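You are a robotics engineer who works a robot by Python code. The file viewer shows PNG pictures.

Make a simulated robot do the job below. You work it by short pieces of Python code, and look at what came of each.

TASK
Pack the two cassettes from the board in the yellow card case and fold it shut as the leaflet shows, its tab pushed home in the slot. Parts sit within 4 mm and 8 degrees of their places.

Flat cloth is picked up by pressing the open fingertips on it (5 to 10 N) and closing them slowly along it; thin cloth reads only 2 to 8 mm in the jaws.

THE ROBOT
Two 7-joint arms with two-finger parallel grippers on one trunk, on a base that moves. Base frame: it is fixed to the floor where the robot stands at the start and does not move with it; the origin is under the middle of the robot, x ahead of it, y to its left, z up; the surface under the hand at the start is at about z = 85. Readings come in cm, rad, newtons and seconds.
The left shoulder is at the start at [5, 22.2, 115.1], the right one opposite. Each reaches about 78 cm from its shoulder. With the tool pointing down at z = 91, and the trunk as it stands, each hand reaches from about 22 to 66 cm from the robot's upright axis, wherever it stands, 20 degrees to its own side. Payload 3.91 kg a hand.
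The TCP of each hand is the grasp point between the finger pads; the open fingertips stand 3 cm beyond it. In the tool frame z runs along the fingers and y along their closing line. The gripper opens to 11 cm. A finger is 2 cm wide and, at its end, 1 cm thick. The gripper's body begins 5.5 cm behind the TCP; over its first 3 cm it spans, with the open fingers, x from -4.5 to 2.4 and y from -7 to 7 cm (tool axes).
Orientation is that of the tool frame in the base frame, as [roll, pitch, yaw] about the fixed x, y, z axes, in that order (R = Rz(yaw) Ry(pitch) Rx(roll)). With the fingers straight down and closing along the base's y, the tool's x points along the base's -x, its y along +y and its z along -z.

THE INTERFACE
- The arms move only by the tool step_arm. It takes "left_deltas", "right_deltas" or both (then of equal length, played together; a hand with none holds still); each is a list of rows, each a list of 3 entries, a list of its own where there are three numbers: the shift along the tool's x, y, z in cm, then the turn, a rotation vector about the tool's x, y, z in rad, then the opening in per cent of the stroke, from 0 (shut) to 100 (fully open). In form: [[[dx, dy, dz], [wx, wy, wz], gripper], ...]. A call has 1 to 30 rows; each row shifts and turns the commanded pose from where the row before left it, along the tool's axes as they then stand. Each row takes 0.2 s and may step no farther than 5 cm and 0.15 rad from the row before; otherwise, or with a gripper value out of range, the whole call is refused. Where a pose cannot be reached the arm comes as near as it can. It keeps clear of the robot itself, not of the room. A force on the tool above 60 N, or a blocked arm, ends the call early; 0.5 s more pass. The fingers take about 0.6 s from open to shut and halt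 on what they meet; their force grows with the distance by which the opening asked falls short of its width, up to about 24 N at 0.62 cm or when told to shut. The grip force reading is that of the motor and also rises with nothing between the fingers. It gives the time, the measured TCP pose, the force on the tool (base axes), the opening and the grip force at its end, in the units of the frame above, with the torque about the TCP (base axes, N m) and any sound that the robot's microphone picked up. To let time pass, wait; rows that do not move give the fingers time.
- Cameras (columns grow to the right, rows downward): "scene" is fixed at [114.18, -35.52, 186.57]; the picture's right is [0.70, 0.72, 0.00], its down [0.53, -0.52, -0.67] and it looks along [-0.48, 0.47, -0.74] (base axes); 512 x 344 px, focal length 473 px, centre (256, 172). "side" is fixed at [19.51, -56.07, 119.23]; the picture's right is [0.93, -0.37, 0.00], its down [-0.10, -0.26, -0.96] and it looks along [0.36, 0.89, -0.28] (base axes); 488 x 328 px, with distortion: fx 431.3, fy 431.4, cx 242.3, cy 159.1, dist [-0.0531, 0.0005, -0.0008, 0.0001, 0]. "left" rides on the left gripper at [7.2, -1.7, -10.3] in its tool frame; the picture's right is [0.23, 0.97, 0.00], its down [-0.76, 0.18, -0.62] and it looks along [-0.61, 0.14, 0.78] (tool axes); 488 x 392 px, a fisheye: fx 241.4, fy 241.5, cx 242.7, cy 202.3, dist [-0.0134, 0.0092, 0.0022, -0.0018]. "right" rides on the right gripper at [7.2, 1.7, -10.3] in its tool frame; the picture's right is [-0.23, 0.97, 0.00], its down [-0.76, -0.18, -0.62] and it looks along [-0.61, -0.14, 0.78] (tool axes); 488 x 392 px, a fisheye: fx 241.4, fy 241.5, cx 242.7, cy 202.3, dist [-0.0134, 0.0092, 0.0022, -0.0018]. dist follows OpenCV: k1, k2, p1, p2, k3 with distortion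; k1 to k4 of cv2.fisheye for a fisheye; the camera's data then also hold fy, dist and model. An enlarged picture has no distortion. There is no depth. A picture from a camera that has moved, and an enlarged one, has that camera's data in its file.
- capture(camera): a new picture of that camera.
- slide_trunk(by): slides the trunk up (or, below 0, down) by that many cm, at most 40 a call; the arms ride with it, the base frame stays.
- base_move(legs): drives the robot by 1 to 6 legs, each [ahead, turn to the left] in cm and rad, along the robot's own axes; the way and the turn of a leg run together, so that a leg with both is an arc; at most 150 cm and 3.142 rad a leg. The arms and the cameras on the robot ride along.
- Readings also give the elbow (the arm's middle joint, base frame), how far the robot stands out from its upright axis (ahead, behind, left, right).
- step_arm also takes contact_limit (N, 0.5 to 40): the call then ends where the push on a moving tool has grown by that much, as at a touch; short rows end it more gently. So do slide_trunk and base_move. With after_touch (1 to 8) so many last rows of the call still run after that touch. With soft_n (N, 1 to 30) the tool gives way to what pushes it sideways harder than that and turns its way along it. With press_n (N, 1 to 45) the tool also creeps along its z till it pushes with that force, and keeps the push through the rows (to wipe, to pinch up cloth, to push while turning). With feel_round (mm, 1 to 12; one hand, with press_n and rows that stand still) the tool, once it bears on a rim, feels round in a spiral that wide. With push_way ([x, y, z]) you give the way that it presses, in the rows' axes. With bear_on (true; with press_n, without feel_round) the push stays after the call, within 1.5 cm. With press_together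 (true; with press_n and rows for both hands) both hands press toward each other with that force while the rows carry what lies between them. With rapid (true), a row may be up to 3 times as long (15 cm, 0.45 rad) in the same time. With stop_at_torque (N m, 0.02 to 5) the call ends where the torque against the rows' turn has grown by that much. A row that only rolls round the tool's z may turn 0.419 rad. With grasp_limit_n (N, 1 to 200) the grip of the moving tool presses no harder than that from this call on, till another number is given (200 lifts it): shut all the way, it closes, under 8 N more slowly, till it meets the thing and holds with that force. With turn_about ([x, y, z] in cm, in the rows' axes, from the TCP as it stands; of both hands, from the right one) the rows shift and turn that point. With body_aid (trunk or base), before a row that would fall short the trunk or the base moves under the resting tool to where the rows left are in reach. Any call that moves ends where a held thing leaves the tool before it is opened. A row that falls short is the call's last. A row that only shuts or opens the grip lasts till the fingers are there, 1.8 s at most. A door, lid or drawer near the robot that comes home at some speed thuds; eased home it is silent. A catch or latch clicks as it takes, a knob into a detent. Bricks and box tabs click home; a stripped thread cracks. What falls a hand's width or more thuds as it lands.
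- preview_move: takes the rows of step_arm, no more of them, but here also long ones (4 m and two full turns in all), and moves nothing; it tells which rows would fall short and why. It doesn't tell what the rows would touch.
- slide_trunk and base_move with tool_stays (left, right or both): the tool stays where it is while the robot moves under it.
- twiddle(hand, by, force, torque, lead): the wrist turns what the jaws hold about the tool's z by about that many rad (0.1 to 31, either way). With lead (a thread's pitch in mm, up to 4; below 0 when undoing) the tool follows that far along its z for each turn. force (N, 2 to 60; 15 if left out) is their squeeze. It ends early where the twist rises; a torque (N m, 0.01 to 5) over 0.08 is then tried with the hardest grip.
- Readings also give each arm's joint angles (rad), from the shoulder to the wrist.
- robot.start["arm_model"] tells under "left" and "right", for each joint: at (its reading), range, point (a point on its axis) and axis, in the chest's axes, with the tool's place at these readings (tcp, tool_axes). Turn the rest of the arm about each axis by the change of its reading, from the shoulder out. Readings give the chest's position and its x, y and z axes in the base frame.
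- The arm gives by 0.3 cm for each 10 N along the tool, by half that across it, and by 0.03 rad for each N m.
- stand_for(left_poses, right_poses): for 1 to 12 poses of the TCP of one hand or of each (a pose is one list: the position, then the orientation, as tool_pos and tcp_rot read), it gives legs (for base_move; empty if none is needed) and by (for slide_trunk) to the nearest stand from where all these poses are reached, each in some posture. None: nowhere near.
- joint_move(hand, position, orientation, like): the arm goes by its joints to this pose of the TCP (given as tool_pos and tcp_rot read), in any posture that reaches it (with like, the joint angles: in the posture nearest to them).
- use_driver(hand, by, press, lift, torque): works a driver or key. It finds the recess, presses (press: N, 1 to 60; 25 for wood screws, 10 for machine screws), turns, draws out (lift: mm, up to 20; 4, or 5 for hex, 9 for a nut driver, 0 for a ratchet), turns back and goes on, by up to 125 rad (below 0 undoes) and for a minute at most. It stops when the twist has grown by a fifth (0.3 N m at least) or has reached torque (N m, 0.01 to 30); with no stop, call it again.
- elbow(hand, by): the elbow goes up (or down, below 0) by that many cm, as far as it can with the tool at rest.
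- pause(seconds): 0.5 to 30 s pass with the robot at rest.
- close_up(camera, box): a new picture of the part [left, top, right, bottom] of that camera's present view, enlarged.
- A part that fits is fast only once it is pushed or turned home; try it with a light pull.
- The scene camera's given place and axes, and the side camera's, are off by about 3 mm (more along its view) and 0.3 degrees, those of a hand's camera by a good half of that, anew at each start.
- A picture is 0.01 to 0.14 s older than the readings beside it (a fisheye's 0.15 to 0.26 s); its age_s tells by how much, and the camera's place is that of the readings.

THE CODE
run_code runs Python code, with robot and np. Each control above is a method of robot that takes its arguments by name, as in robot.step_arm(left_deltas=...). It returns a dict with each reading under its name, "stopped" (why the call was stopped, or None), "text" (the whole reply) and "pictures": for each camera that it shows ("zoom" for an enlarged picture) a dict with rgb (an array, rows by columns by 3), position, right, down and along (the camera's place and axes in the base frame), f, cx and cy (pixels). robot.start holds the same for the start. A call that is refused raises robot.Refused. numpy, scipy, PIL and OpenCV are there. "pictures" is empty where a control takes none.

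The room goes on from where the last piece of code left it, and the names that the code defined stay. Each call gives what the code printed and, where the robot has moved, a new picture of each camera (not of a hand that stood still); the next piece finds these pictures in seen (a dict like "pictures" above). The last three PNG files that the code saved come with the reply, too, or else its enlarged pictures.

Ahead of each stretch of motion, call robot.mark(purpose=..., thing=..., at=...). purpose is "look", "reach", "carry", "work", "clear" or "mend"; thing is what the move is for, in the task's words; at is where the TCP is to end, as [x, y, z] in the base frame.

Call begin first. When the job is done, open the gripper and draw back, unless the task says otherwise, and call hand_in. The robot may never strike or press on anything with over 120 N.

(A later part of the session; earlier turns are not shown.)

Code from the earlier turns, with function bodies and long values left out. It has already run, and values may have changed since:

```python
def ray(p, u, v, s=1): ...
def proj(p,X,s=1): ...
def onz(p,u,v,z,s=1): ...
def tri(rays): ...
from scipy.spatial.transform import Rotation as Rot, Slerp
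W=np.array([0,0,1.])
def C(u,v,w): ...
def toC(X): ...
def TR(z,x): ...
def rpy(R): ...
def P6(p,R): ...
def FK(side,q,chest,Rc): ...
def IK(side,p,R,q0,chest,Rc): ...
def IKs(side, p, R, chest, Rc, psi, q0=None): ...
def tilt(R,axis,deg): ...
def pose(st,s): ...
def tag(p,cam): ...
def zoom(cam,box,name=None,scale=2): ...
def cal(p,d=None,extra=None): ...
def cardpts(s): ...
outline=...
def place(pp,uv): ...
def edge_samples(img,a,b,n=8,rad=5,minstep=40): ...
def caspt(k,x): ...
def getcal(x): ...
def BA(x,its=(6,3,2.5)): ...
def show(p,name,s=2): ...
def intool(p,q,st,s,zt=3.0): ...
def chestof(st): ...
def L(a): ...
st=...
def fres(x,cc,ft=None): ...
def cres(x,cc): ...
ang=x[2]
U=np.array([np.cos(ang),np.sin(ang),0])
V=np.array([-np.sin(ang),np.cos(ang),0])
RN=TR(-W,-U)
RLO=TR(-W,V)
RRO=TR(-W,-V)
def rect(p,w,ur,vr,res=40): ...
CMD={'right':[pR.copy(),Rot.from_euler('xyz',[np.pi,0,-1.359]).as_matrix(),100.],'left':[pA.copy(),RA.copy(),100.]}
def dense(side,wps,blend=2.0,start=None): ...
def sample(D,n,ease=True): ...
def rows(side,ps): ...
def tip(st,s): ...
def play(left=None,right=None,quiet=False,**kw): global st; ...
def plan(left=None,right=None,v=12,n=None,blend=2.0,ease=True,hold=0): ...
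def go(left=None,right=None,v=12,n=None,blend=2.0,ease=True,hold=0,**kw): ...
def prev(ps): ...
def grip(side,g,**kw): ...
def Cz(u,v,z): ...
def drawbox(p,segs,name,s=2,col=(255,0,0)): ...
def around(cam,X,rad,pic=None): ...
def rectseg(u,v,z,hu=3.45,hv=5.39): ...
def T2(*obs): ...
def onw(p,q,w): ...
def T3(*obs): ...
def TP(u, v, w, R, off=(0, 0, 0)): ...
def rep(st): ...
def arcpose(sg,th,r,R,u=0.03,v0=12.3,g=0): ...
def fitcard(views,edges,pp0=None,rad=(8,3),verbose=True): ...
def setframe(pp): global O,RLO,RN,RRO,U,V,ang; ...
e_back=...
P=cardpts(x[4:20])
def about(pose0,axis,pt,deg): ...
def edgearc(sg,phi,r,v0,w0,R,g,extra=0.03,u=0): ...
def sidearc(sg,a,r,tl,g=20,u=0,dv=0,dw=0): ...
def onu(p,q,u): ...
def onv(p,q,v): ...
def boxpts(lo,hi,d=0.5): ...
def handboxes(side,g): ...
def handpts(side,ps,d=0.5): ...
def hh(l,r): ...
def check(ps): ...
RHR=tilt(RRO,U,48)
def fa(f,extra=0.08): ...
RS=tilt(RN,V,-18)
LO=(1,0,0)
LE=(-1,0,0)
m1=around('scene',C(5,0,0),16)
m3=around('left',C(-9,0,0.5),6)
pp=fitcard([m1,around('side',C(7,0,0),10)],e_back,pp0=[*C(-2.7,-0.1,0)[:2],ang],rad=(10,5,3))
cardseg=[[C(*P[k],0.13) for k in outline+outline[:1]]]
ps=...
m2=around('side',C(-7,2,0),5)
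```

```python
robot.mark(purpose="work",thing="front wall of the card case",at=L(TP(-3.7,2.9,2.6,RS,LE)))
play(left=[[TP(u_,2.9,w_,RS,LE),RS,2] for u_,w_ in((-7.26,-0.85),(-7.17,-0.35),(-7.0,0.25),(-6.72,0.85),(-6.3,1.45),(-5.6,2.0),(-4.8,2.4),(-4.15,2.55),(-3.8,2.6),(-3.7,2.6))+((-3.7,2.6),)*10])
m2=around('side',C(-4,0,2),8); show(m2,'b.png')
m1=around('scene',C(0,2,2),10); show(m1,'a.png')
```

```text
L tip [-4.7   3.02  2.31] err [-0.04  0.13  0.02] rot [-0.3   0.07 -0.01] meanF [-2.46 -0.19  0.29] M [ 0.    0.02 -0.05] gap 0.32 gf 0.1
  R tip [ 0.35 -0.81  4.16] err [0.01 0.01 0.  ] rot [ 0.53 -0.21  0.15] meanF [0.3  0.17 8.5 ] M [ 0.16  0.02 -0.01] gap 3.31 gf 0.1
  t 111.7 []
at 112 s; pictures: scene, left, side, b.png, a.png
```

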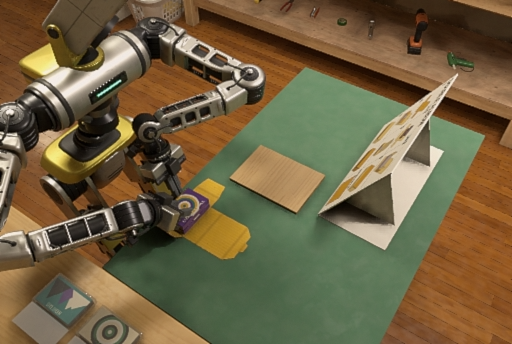

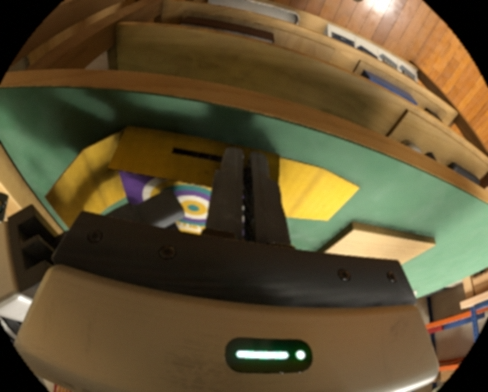

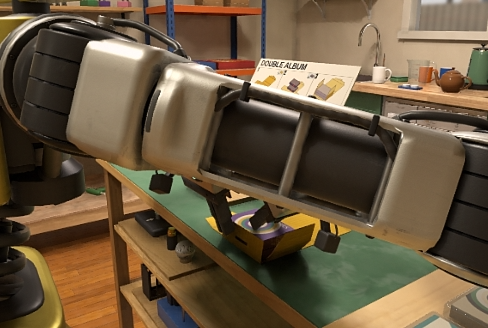

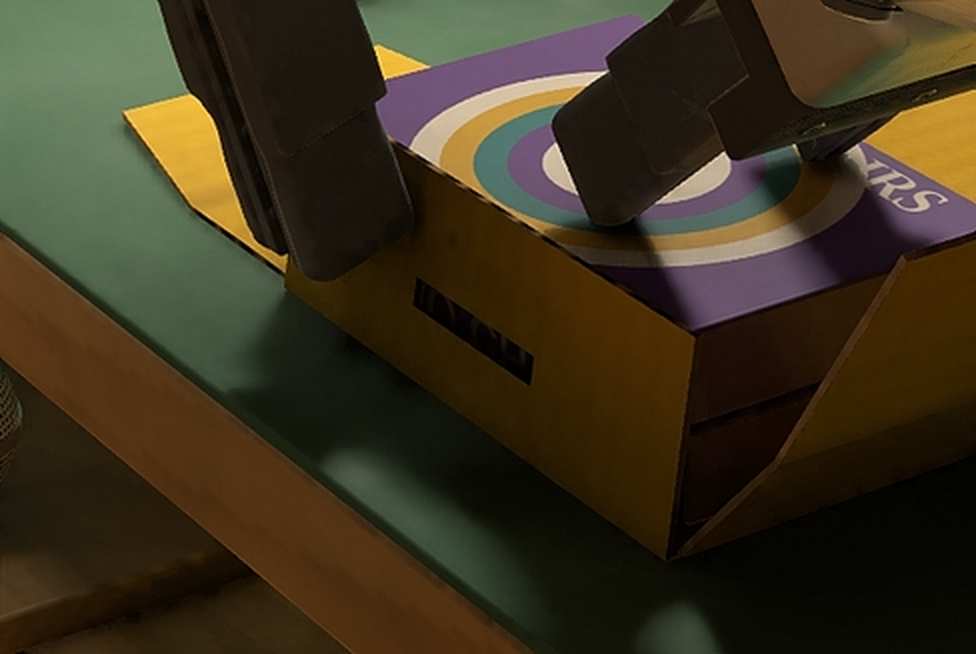

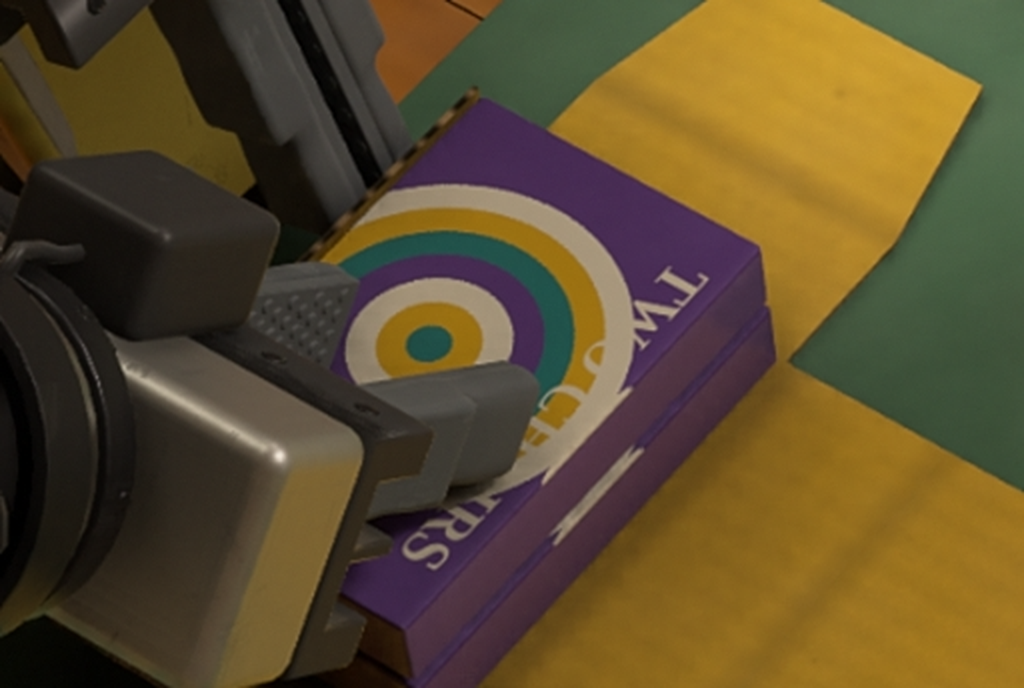

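```python
robot.mark(purpose="reach",thing="left side flap of the card case",at=L(TP(0,14.7,0,RLO)))
ps=plan(left=[(TP(-8.0,5.0,2.0,RS),tilt(RN,V,-14),2),(TP(-6.5,11.5,2.2,RN),tilt(RN,W,-40),12),(TP(0.1,14.95,1.8,RLO),RLO,20),(TP(0.1,14.9,0.3,RLO),RLO,20)],v=9,blend=[1.5,3,0.8],hold=1)
check(ps); prev(ps); play(**ps)
m2=around('side',C(-3,0,2),9); show(m2,'b.png')
m1=around('scene',C(0,5,2),12); show(m1,'a.png')
m3=around('left',C(0,13.5,0),4); show(m3,'c.png')
```

```text
hand gap [ 2.7  3.3  4.3  5.5  6.3  7.1  7.8  8.6  9.   9.3  9.6  9.8 10.1 10.5 10.9 11.3 11.6 11.3 11.1 11.1]
left lowest [1.9 1.9 1.8 1.7 1.8 1.8 1.9 2.  2.1 2.1 2.1 2.  2.  1.9 1.9 1.8 1.8 0.9 0.3 0.3]
preview: every row is in reach
  L tip [-0.11 14.91  0.41] err [-0.21  0.03  0.11] rot [-0.4   0.03 -0.01] F [-0.76  0.27 -0.7 ] M [-0.03 -0.   -0.03] gap 2.14 gf 0.1
  R tip [ 0.36 -0.81  4.16] err [0.02 0.01 0.  ] rot [ 0.53 -0.17  0.14] F [-0.42  0.4   9.1 ] M [ 0.12  0.06 -0.02] gap 3.31 gf 0.1
  t 115.9 []
at 116 s; pictures: scene, left, side, b.png, a.png, c.png
```

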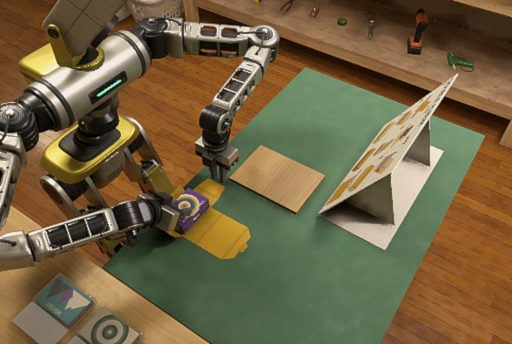

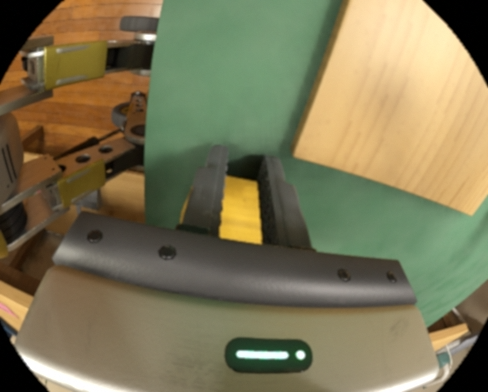

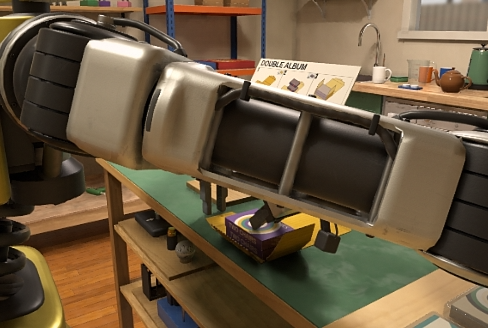

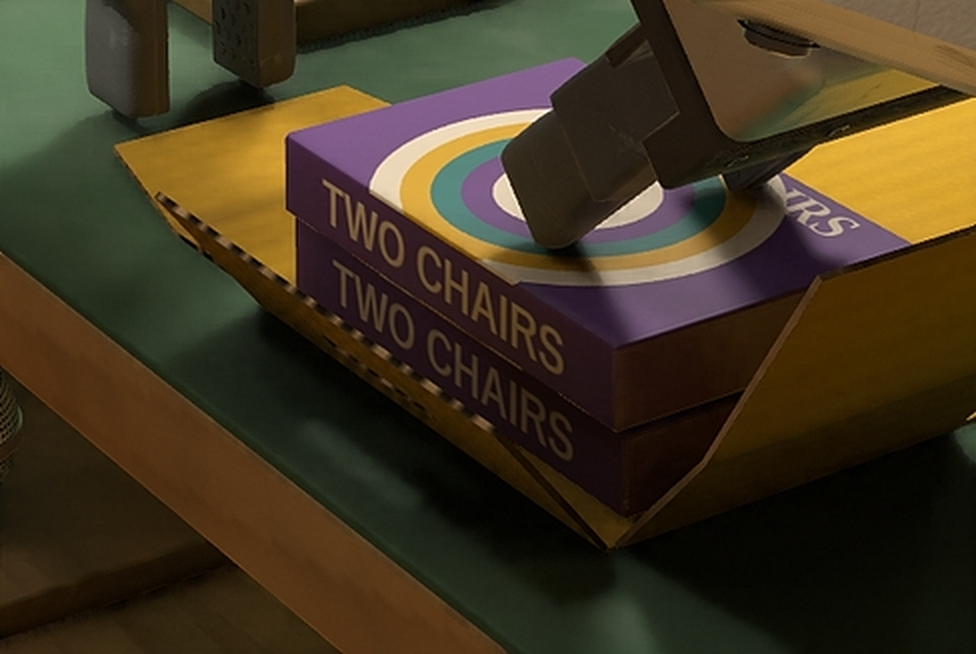

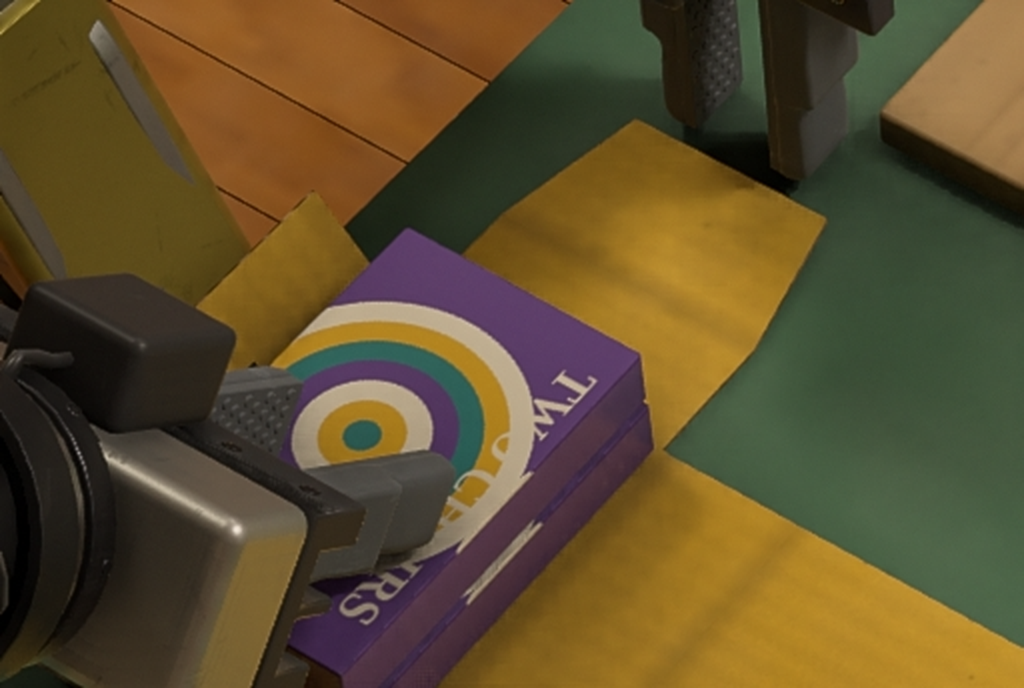

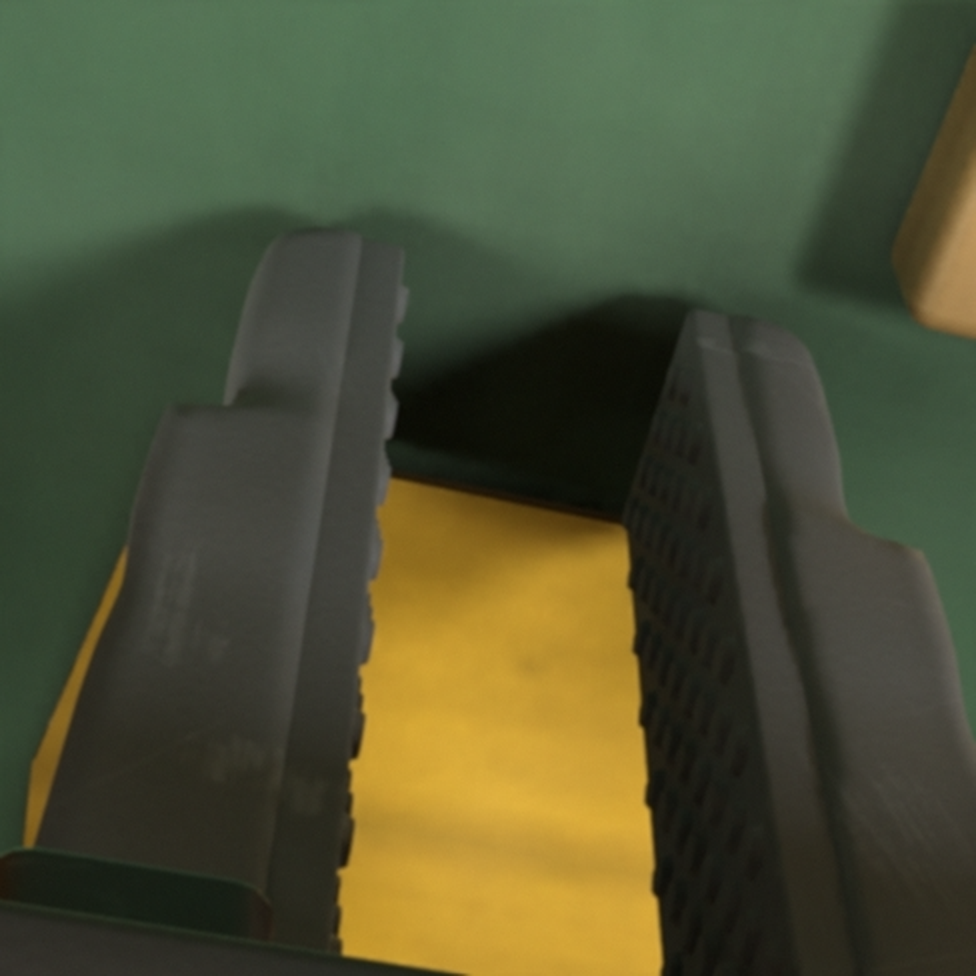

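```python
a,b=onv(m2,(606,548),-5.7),onv(m2,(492,425),-5.7); print(a,b,np.degrees(np.arctan2((b-a)[2],-(b-a)[0])))
print('LflapF',T2((m1,(637,119)),(m2,(113,146))),'LflapB',T2((m1,(827,218)),(m2,(345,85))),'B FL',T2((m1,(407,227)),(m2,(285,135))),'B BL',T2((m1,(641,354)),(m2,(575,57))))
RL1=tilt(RLO,U,0.6)
go(left=[(TP(0.1,14.7,-0.15,RL1),RL1,20)],n=2,hold=2)
robot.mark(purpose="work",thing="left side wall of the card case",at=L(sidearc(1,73,7.15,10)[0]))
go(left=[(TP(0.1,14.38,-0.09,RL1),RL1,20)],n=2,hold=3)
m3=around('left',C(0,13.5,0),4); show(m3,'c.png')
```

```text
[-4.05 -5.7   0.12] [-6.46 -5.7   3.19] 51.8016509076679
LflapF (array([-2.71, 13.63,  0.16]), array([0.01, 0.01])) LflapB (array([ 3.13, 13.54,  0.21]), array([0.01, 0.01])) B FL (array([-3.26,  5.81,  3.41]), array([0., 0.])) B BL (array([3.66, 5.73, 3.44]), array([0.01, 0.01]))
  L tip [-0.   14.8   0.02] err [-0.11  0.11  0.17] rot [-0.2  -0.21 -0.18] meanF [0.07 1.22 1.67] M [ 0.03  0.02 -0.01] gap 2.12 gf 0.1
  R tip [ 0.35 -0.8   4.16] err [0.01 0.02 0.  ] rot [ 0.47 -0.21  0.15] meanF [0.05 0.16 8.8 ] M [0.16 0.06 0.01] gap 3.31 gf 0.1
  t 116.8 []
  L tip [ 0.11 14.5   0.  ] err [0.01 0.12 0.09] rot [-0.14 -0.15 -0.13] meanF [-0.24  2.65 -0.08] M [ 0.06 -0.01 -0.08] gap 2.13 gf 0.2
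  R tip [ 0.35 -0.8   4.16] err [0.01 0.02 0.  ] rot [ 0.47 -0.21  0.15] meanF [-0.37  0.1   8.69] M [0.13 0.   0.03] gap 3.32 gf 0.0
  t 117.9 []
at 118 s; pictures: scene, left, side, c.png
```

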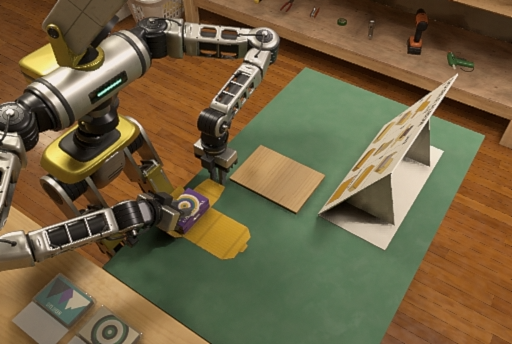

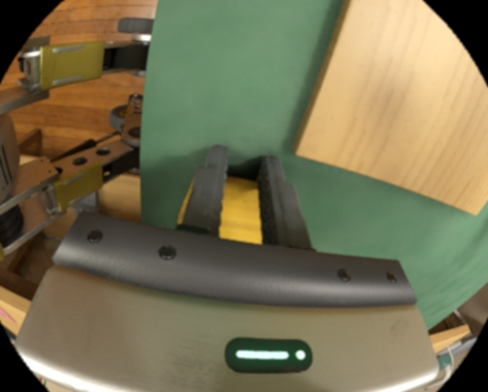

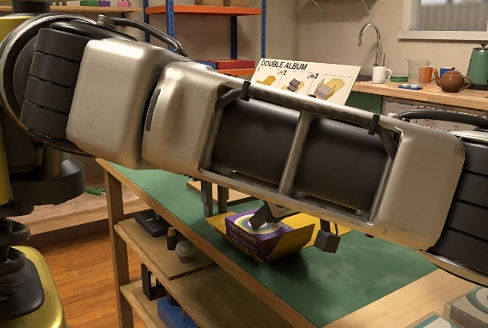

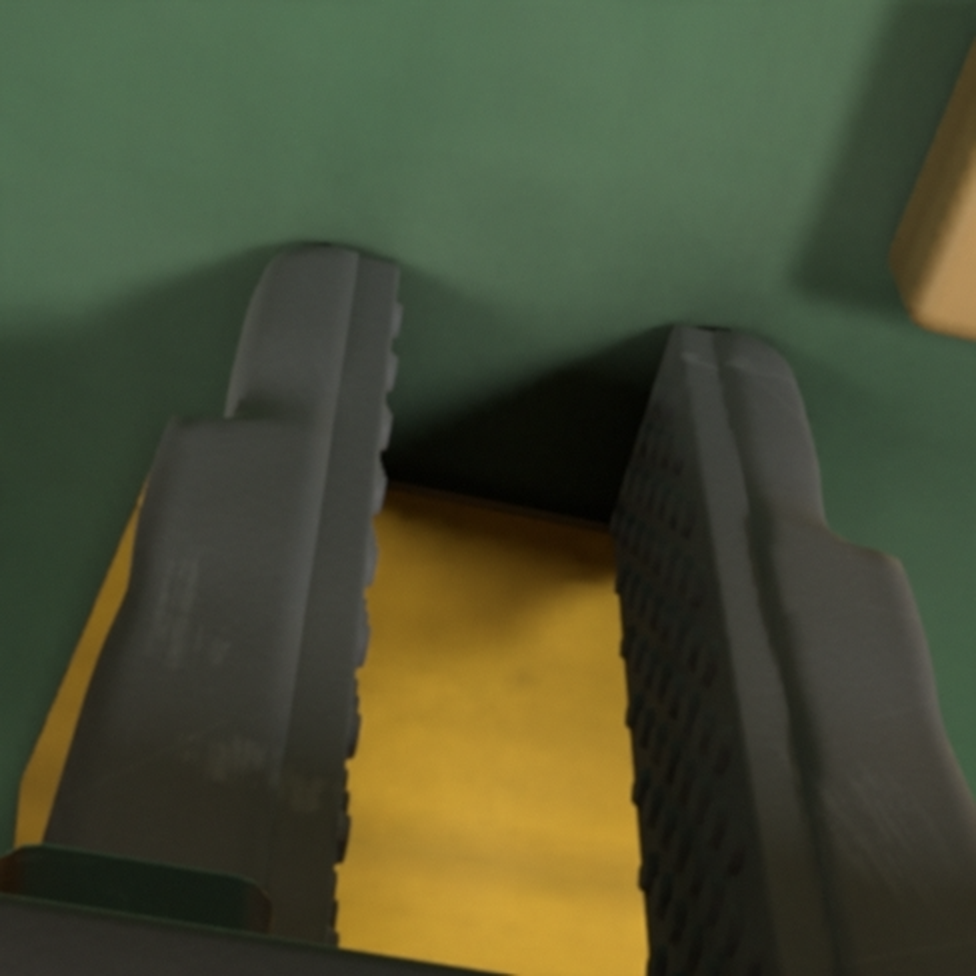

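```python
play(left=[edgearc(1,f,4.2,14.38,-0.07,RL1,20,extra=0.06,u=0.1) for f in (3,9,16,23,29,32,32,32)])
m2=around('side',C(0,10,1.5),7); show(m2,'b.png')
m1=around('scene',C(0,8,2),9); show(m1,'a.png')
```

```text
L tip [-0.08 13.88  2.15] err [-0.18  0.21 -0.  ] rot [-0.14 -0.15 -0.13] meanF [0.02 2.17 0.94] M [ 0.05  0.02 -0.05] gap 2.12 gf 0.0
  R tip [ 0.35 -0.8   4.16] err [0.01 0.02 0.  ] rot [ 0.47 -0.21  0.15] meanF [-0.07  0.1   8.83] M [0.11 0.03 0.  ] gap 3.32 gf 0.1
  t 119.6 []
at 120 s; pictures: scene, left, side, b.png, a.png
```

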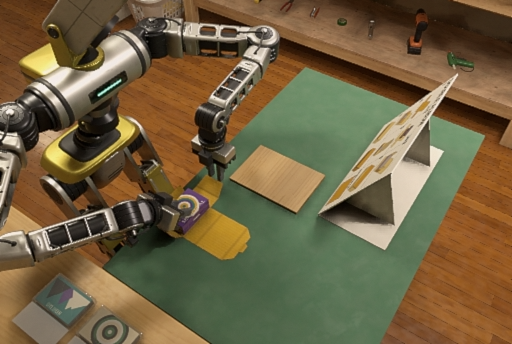

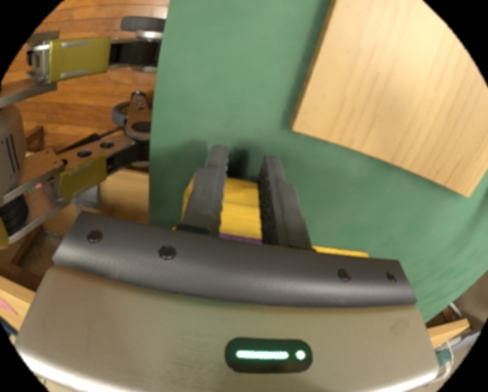

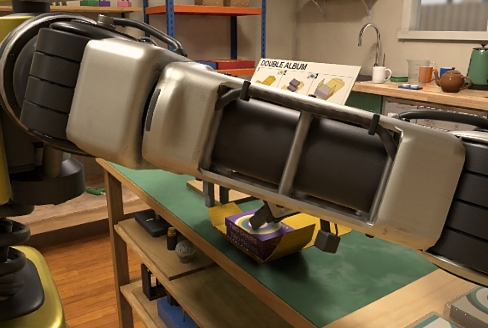

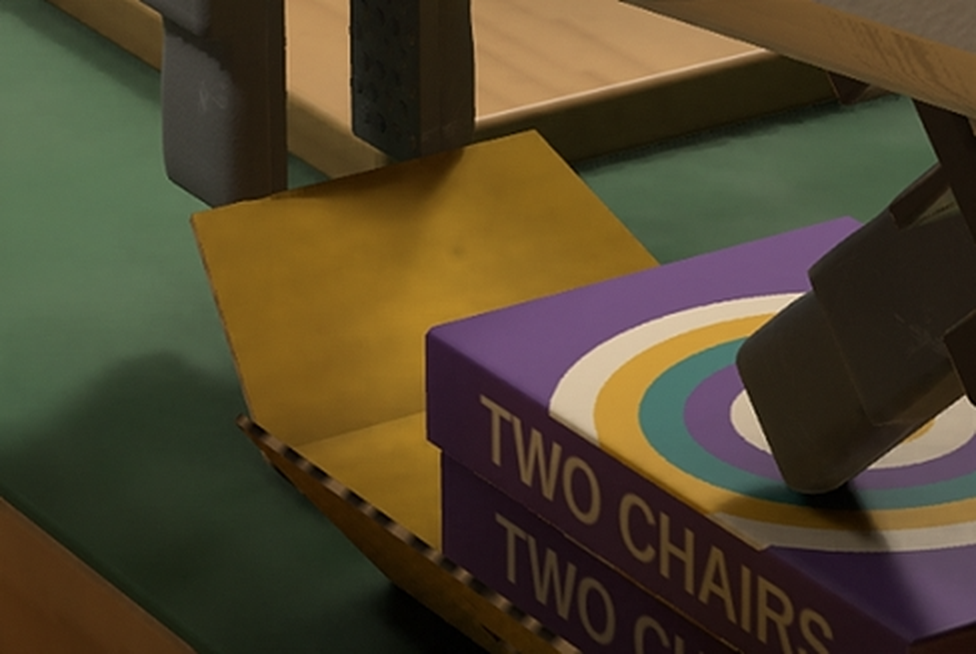

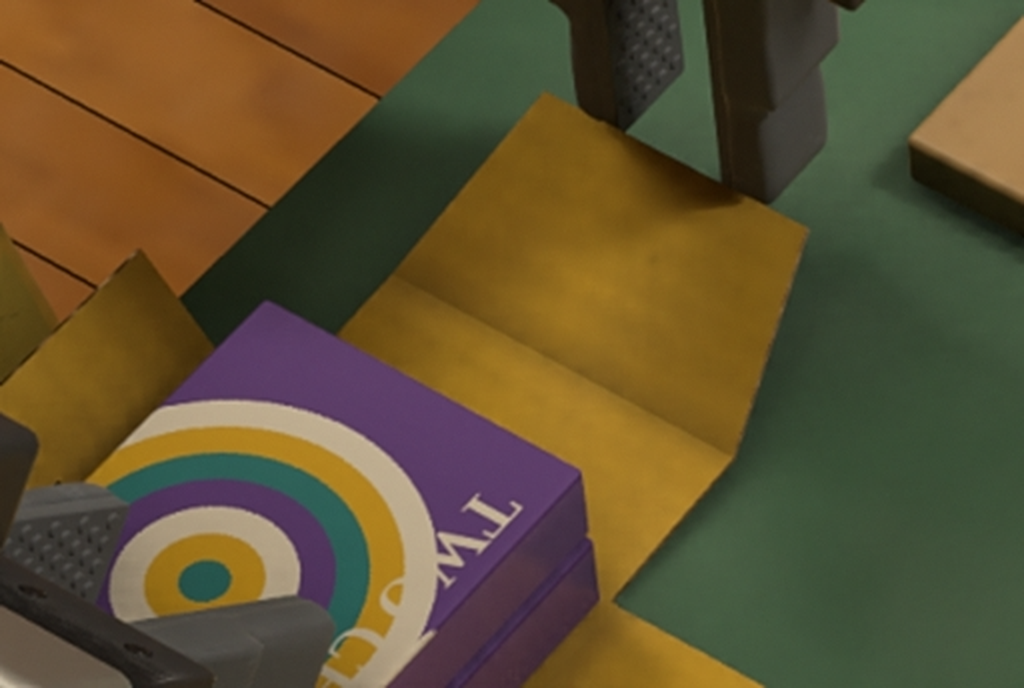

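```python
A=[19,24,30,37,44,51,58,65,72,78,83,86]
ps=[sidearc(1,a,np.interp(a,[15.9,50,73,86],[7.47,7.28,7.0,6.5]),np.interp(a,[45,86],[-0.6,4]),g=np.interp(a,[60,86],[20,8]),u=0.1,dv=-0.15) for a in A]
play(left=ps+ps[-1:])
m2=around('side',C(0,4,3.5),9); show(m2,'b.png')
m1=around('scene',C(3,2,2),16); show(m1,'a.png')
pp=fitcard([m1,around('scene',C(12,0,0),10),around('side',C(7,0,0),10)],e_back,rad=(10,5,3))
```

```text
L tip [-0.12  6.96  6.58] err [-0.23 -0.01  0.06] rot [-0.13 -0.21 -0.11] F [-0.38 -0.32 -0.1 ] M [ 0.01  0.01 -0.02] gap 1.01 gf 0.1
  R tip [ 0.35 -0.81  4.16] err [0.01 0.01 0.  ] rot [ 0.47 -0.21  0.15] F [-1.11 -0.37  9.  ] M [0.16 0.07 0.03] gap 3.32 gf 0.0
  t 122.4 []
card shift [ 0.08 -0.11] turn -0.3799068170346718 med res 0.17260320081430305 99
at 122 s; pictures: scene, left, side, b.png, a.png
```

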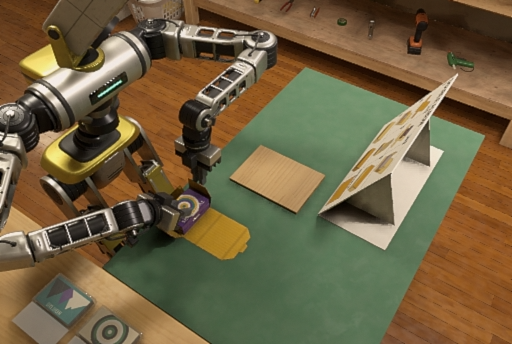

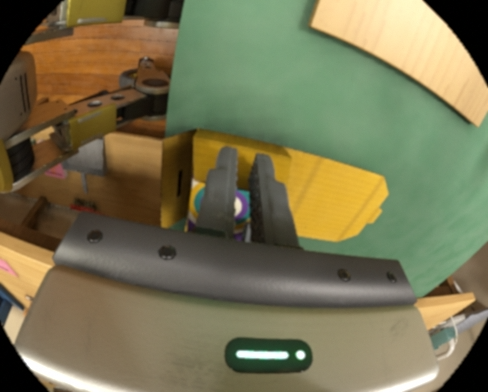

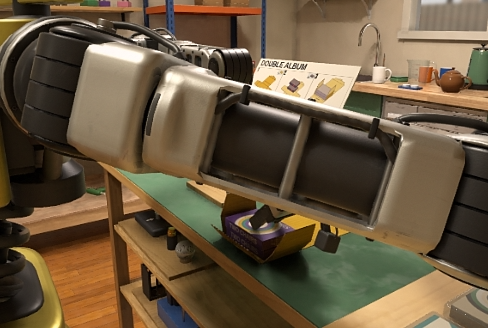

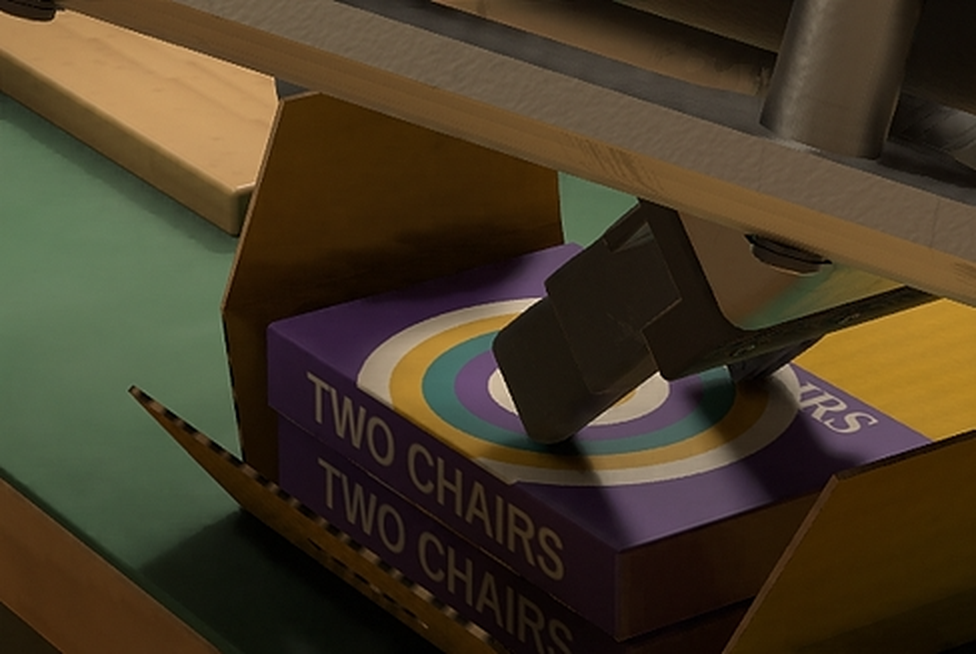

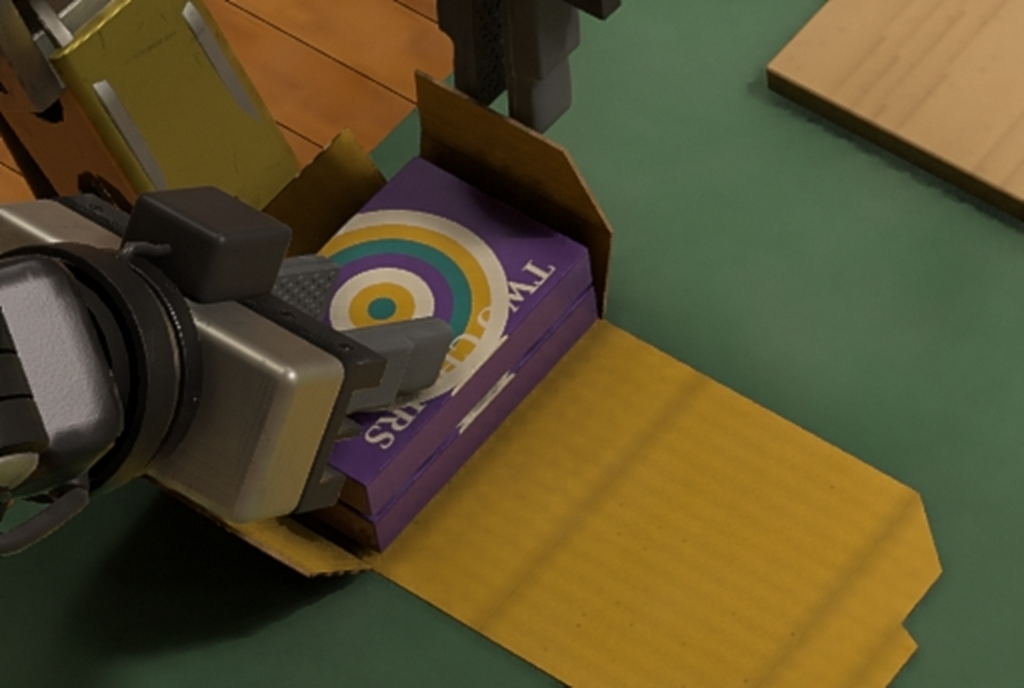

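```python
setframe(pp)
def corners(g):
    h=g*0.055; return np.array([[a,b*(h+c),0] for a in(1,-1) for b in(1,-1) for c in(0,1)])
def supL(u,v,w,R,g):
    K=corners(g)@R.T; return [TP(u,v-(K@V).min(),w-(K@W).min(),R),R,g]
RF=tilt(RN,V,-28); RHR=tilt(RRO,U,48)
CMD['right'][0]=pose(st,'right')[0]-0.3*W
n=18
sl=Slerp([0,1],Rot.from_matrix([CMD['left'][1],RF]))
tt=np.arange(1,n+1)/n; tt=0.4*tt+0.6*(3*tt**2-2*tt**3)
pl_=[supL(np.interp(t,[0,1],[0.1,-0.2]),np.interp(t,[0,0.6,1],[6.1,6.6,6.75]),np.interp(t,[0,1],[6.45,2.7]),sl(t).as_matrix(),np.interp(t,[0,.3],[8,2])) for t in tt]
pr_=plan(right=[(TP(0.3,-1.8,4.6,RHR,LO),RHR,30),(TP(0.8,-6.0,8.0,RHR,LO),RHR,20),(TP(1.2,-12.6,8.0,RHR,LO),RHR,6),(TP(1.2,-12.0,3.0,RHR,LO),RHR,2),(TP(1.0,-8.6,3.3,RHR,LE),RHR,2)],n=n,blend=1.5)['right']
ps=dict(left=pl_,right=pr_); check(ps); prev(ps); play(**ps)
m2=around('side',C(0,0,3.5),11); show(m2,'b.png')
m1=around('scene',C(0,0,3),13); show(m1,'a.png')
```

```text
hand gap [ 6.5  6.6  7.1  7.9  9.   9.5 10.3 11.3 12.3 13.4 14.5 14.9 14.9 14.9 14.7 14.3 13.8 13.4]
left lowest [6.3 6.2 6.  5.8 5.6 5.4 5.1 4.8 4.6 4.3 4.  3.8 3.5 3.3 3.1 2.9 2.8 2.7]
right lowest [3.5 4.1 4.8 5.5 6.3 7.1 7.8 8.  8.  8.  7.7 6.3 5.  3.8 2.9 2.3 2.  1.8]
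preview: every row is in reach
  L tip [-0.33  7.84  3.42] err [-0.14 -0.    0.25] rot [-0.38 -0.19 -0.04] F [-0.45  0.3   0.6 ] M [ 0.01 -0.    0.02] gap 0.23 gf 0.1
  R tip [ 0.89 -9.29  2.43] err [-0.11 -0.03 -0.13] rot [ 0.19 -0.1   0.06] F [-0.19  0.55 -0.7 ] M [-0.02 -0.01 -0.04] gap 0.24 gf 0.0
  t 126.6 []
at 127 s; pictures: scene, right, left, side, b.png, a.png
```

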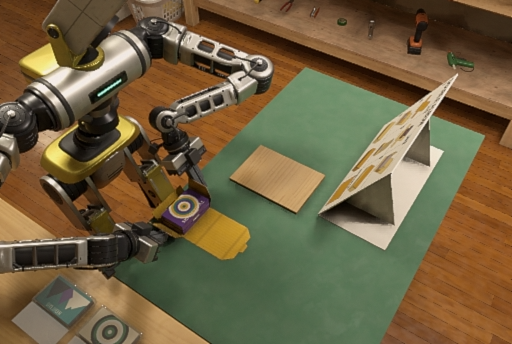

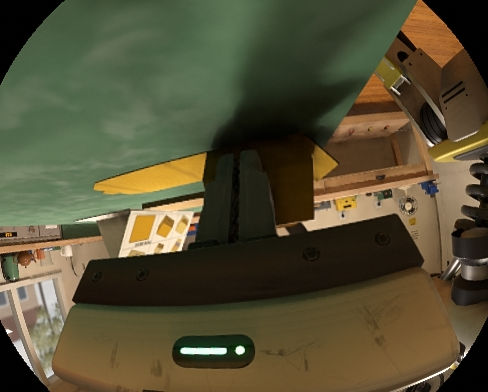

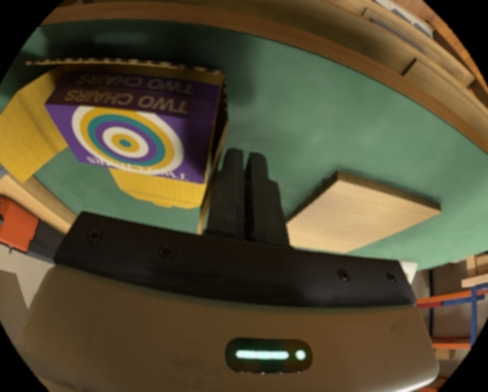

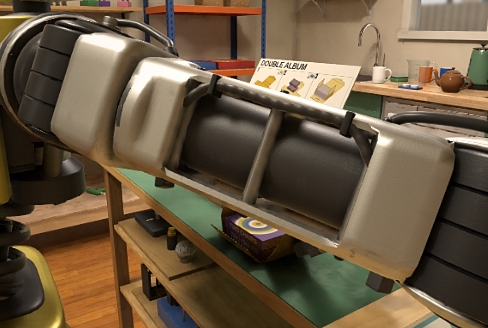

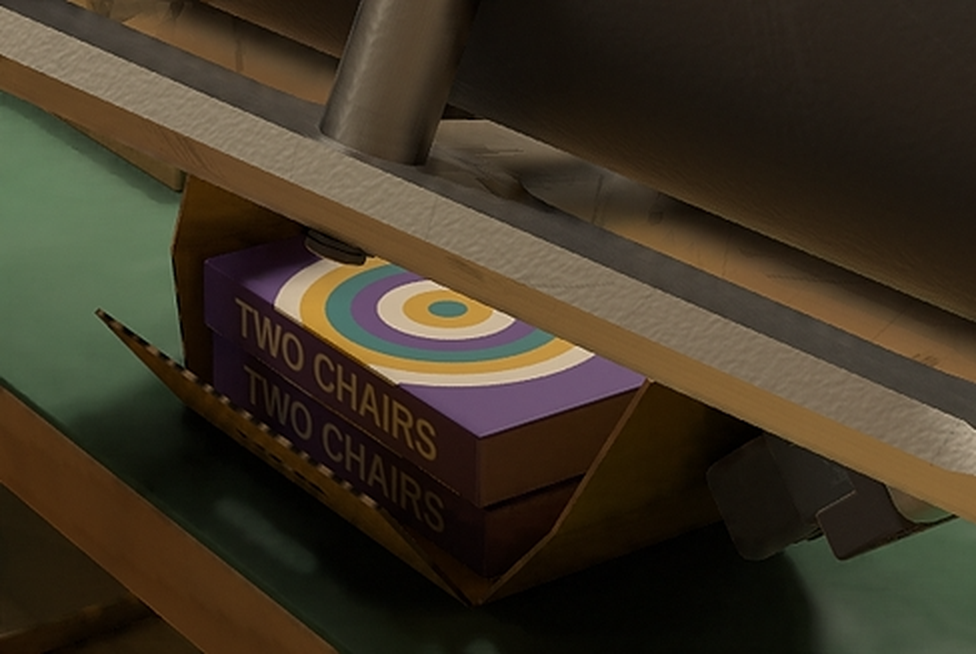

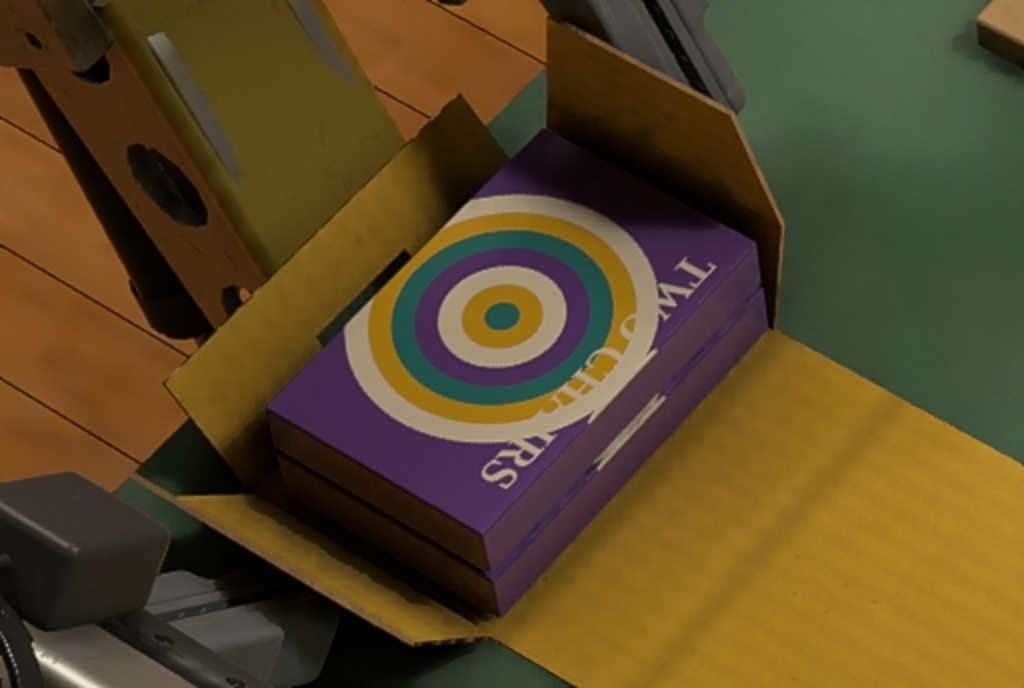

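```python
pp=fitcard([m1,around('scene',C(12,0,0),10)],e_back,rad=(10,5,3)); setframe(pp)
robot.mark(purpose="work",thing="side walls of the card case",at=L(supL(0,5.5,2.4,RF,2)[0]))
go(left=[supL(0.2,5.52,2.3,RF,2)],right=[(TP(0.9,-5.6,3.4,RHR,LE),RHR,2)],n=7,hold=2)
m2=around('side',C(0,0,2.5),9); show(m2,'b.png')
m1=around('scene',C(0,0,3),11); show(m1,'a.png')
m3=around('left',C(0,0,3),8); show(m3,'c.png')
pp=fitcard([m1,around('scene',C(12,0,0),10)],e_back,rad=(10,5,3))
```

```text
card shift [-0.    0.01] turn -0.09314140094822788 med res 0.031040861213147017 61
  L tip [0.14 6.8  2.98] err [-0.07  0.18  0.21] rot [-0.28 -0.13 -0.1 ] meanF [-0.51  2.51  0.57] M [0.06 0.01 0.03] gap 0.21 gf 0.1
  R tip [ 0.76 -6.44  2.58] err [-0.15 -0.18 -0.08] rot [ 0.19 -0.14  0.02] meanF [ 0.03 -3.11  0.36] M [-0.03  0.02  0.01] gap 0.24 gf 0.1
  t 128.5 []
card shift [ 0.02 -0.03] turn 0.05278025998685543 med res 0.16561075226654548 59
at 129 s; pictures: scene, right, left, side, b.png, a.png, c.png
```

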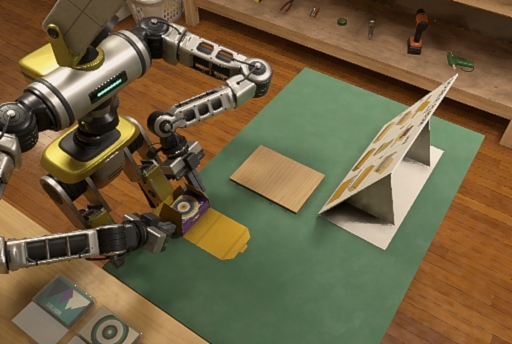

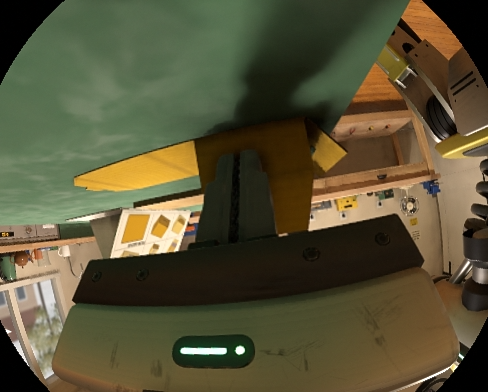

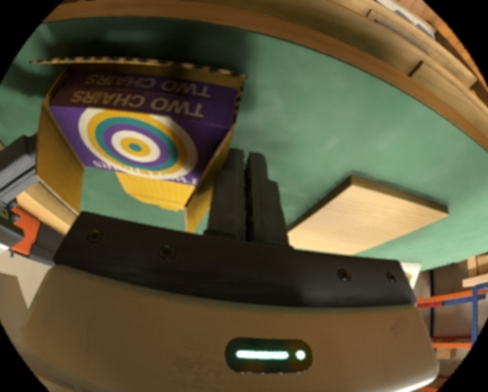

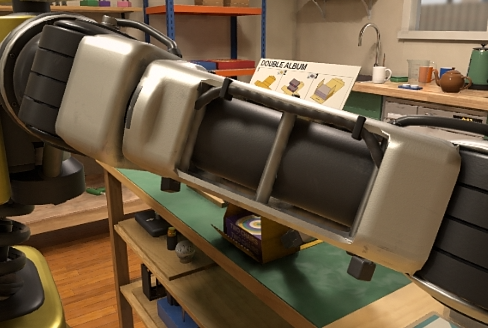

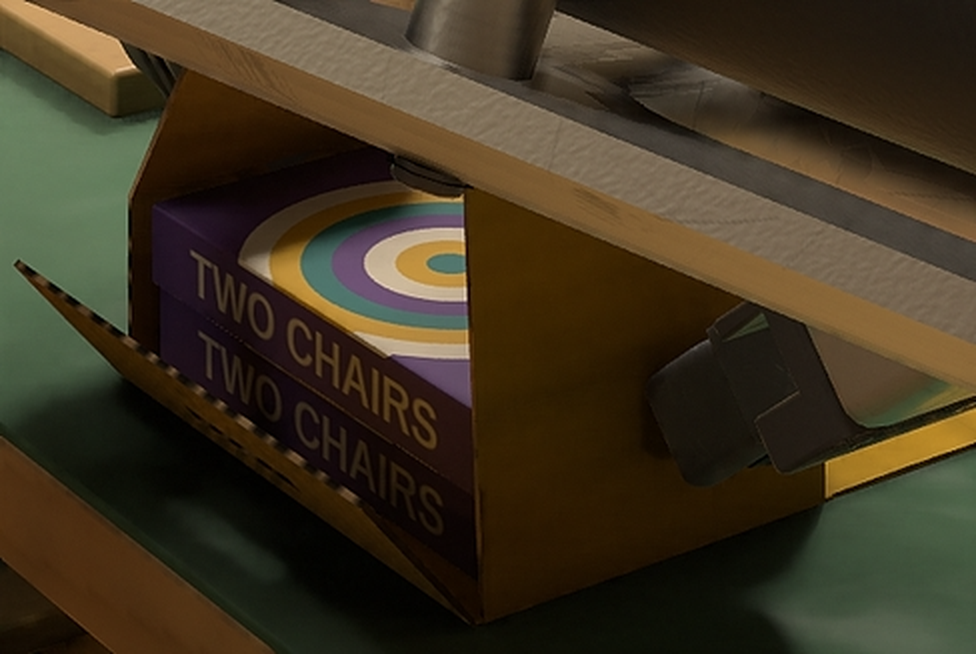

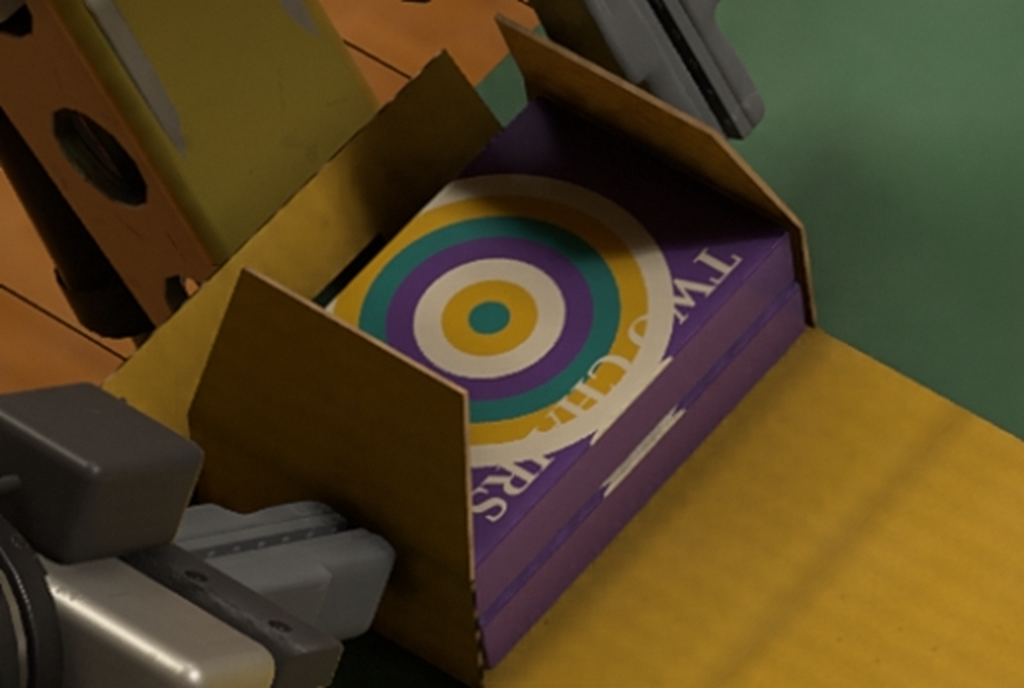

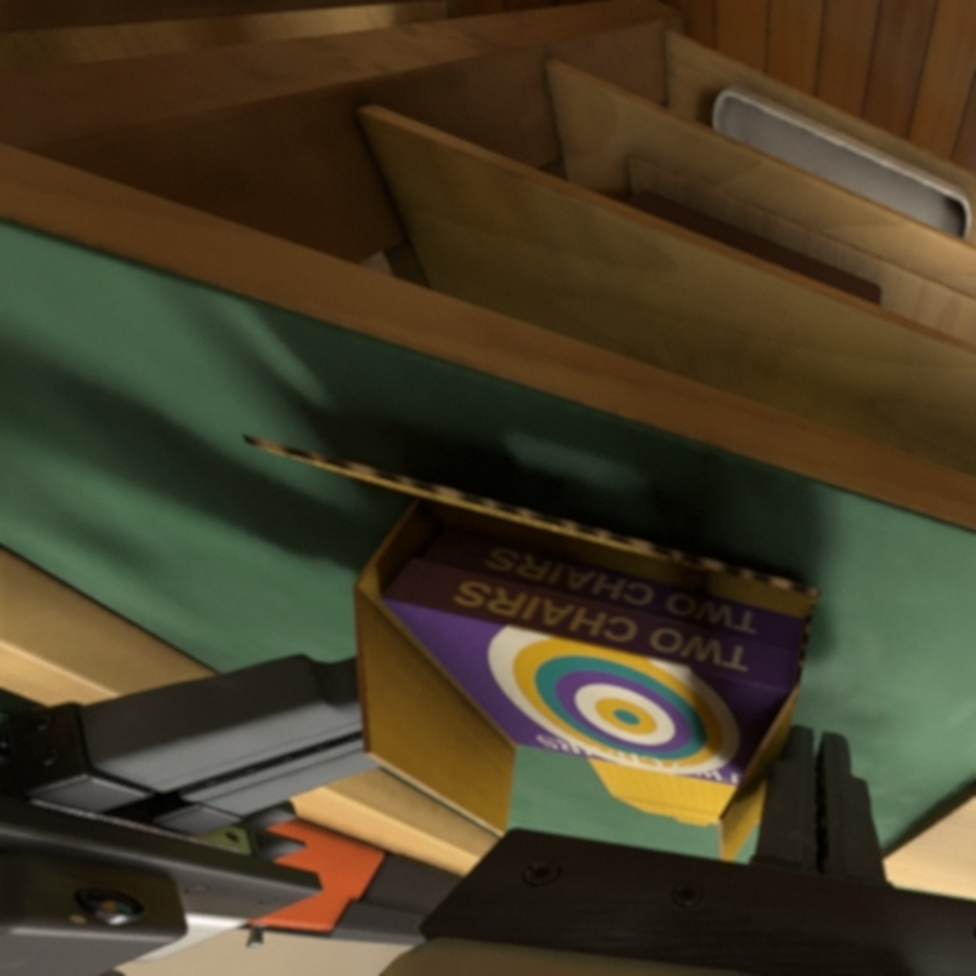

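```python
setframe(pp)
print('B mark',T2((m1,(489,317)),(m2,(447,264))),'(mark is 0.36 in front of the middle)','B FL',onw(m2,(152,207),3.42),'A FL',onw(m2,(160,288),1.8),'A BL',onw(m1,(797,282),1.8),'A BR',onw(m1,(481,625),1.8))
print('R wall',onu(m2,(481,620),-3.83),onu(m2,(474,415),-3.83),onu(m1,(471,553),3.83),onu(m1,(465,393),2.93))
print('L wall',onu(m2,(131,338),-3.83),onu(m2,(130,192),-3.83),onu(m1,(814,326),3.83),onu(m1,(801,226),3.83),onu(m1,(720,137),2.93))
RHR2=tilt(RRO,U,52)
ps=plan(left=[supL(-0.6,5.3,5.4,RF,2),supL(-1.3,3.4,5.7,RF,2),supL(-1.6,2.2,4.8,RF,2),supL(-1.6,1.8,3.65,RF,2)],
        right=[(TP(1.3,-6.3,4.6,RHR2,LO),RHR2,2),(TP(1.7,-4.9,5.3,RHR2,LO),RHR2,2),(TP(1.8,-3.9,4.7,RHR2,LO),RHR2,2),(TP(1.8,-3.6,3.9,RHR2,LO),RHR2,2)],n=12,blend=1.2)
check(ps); prev(ps)
fin=[TP(-1.6,0,4.1,RF),RF,33]; print(hh(fin,ps['right'][-1]))
```

```text
B mark (array([-0.33,  0.18,  3.46]), array([0.02, 0.02])) (mark is 0.36 in front of the middle) B FL [-3.42  5.5   3.42] A FL [-3.38  5.31  1.8 ] A BL [3.65 5.49 1.8 ] A BR [ 3.68 -5.25  1.8 ]
R wall [-3.83 -5.64  0.03] [-3.83 -5.36  3.74] [ 3.83 -5.27  4.47] [ 2.93 -3.81  7.56]
L wall [-3.83  5.65  0.73] [-3.83  5.62  3.78] [3.83 5.67 0.18] [3.83 5.63 3.71] [2.93 4.46 7.28]
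hand gap [ 9.9  9.9 10.  10.1  9.9  9.1  7.8  6.5  5.5  4.9  4.6  4.5]
left lowest [2.6 3.  3.6 4.3 5.1 5.5 5.6 5.3 4.9 4.3 3.9 3.7]
right lowest [2.1 2.5 3.  3.5 4.1 4.7 5.1 5.1 4.8 4.5 4.1 3.9]
preview: every row is in reach
1.4202672459822607
at 129 s; pictures: scene, side
```

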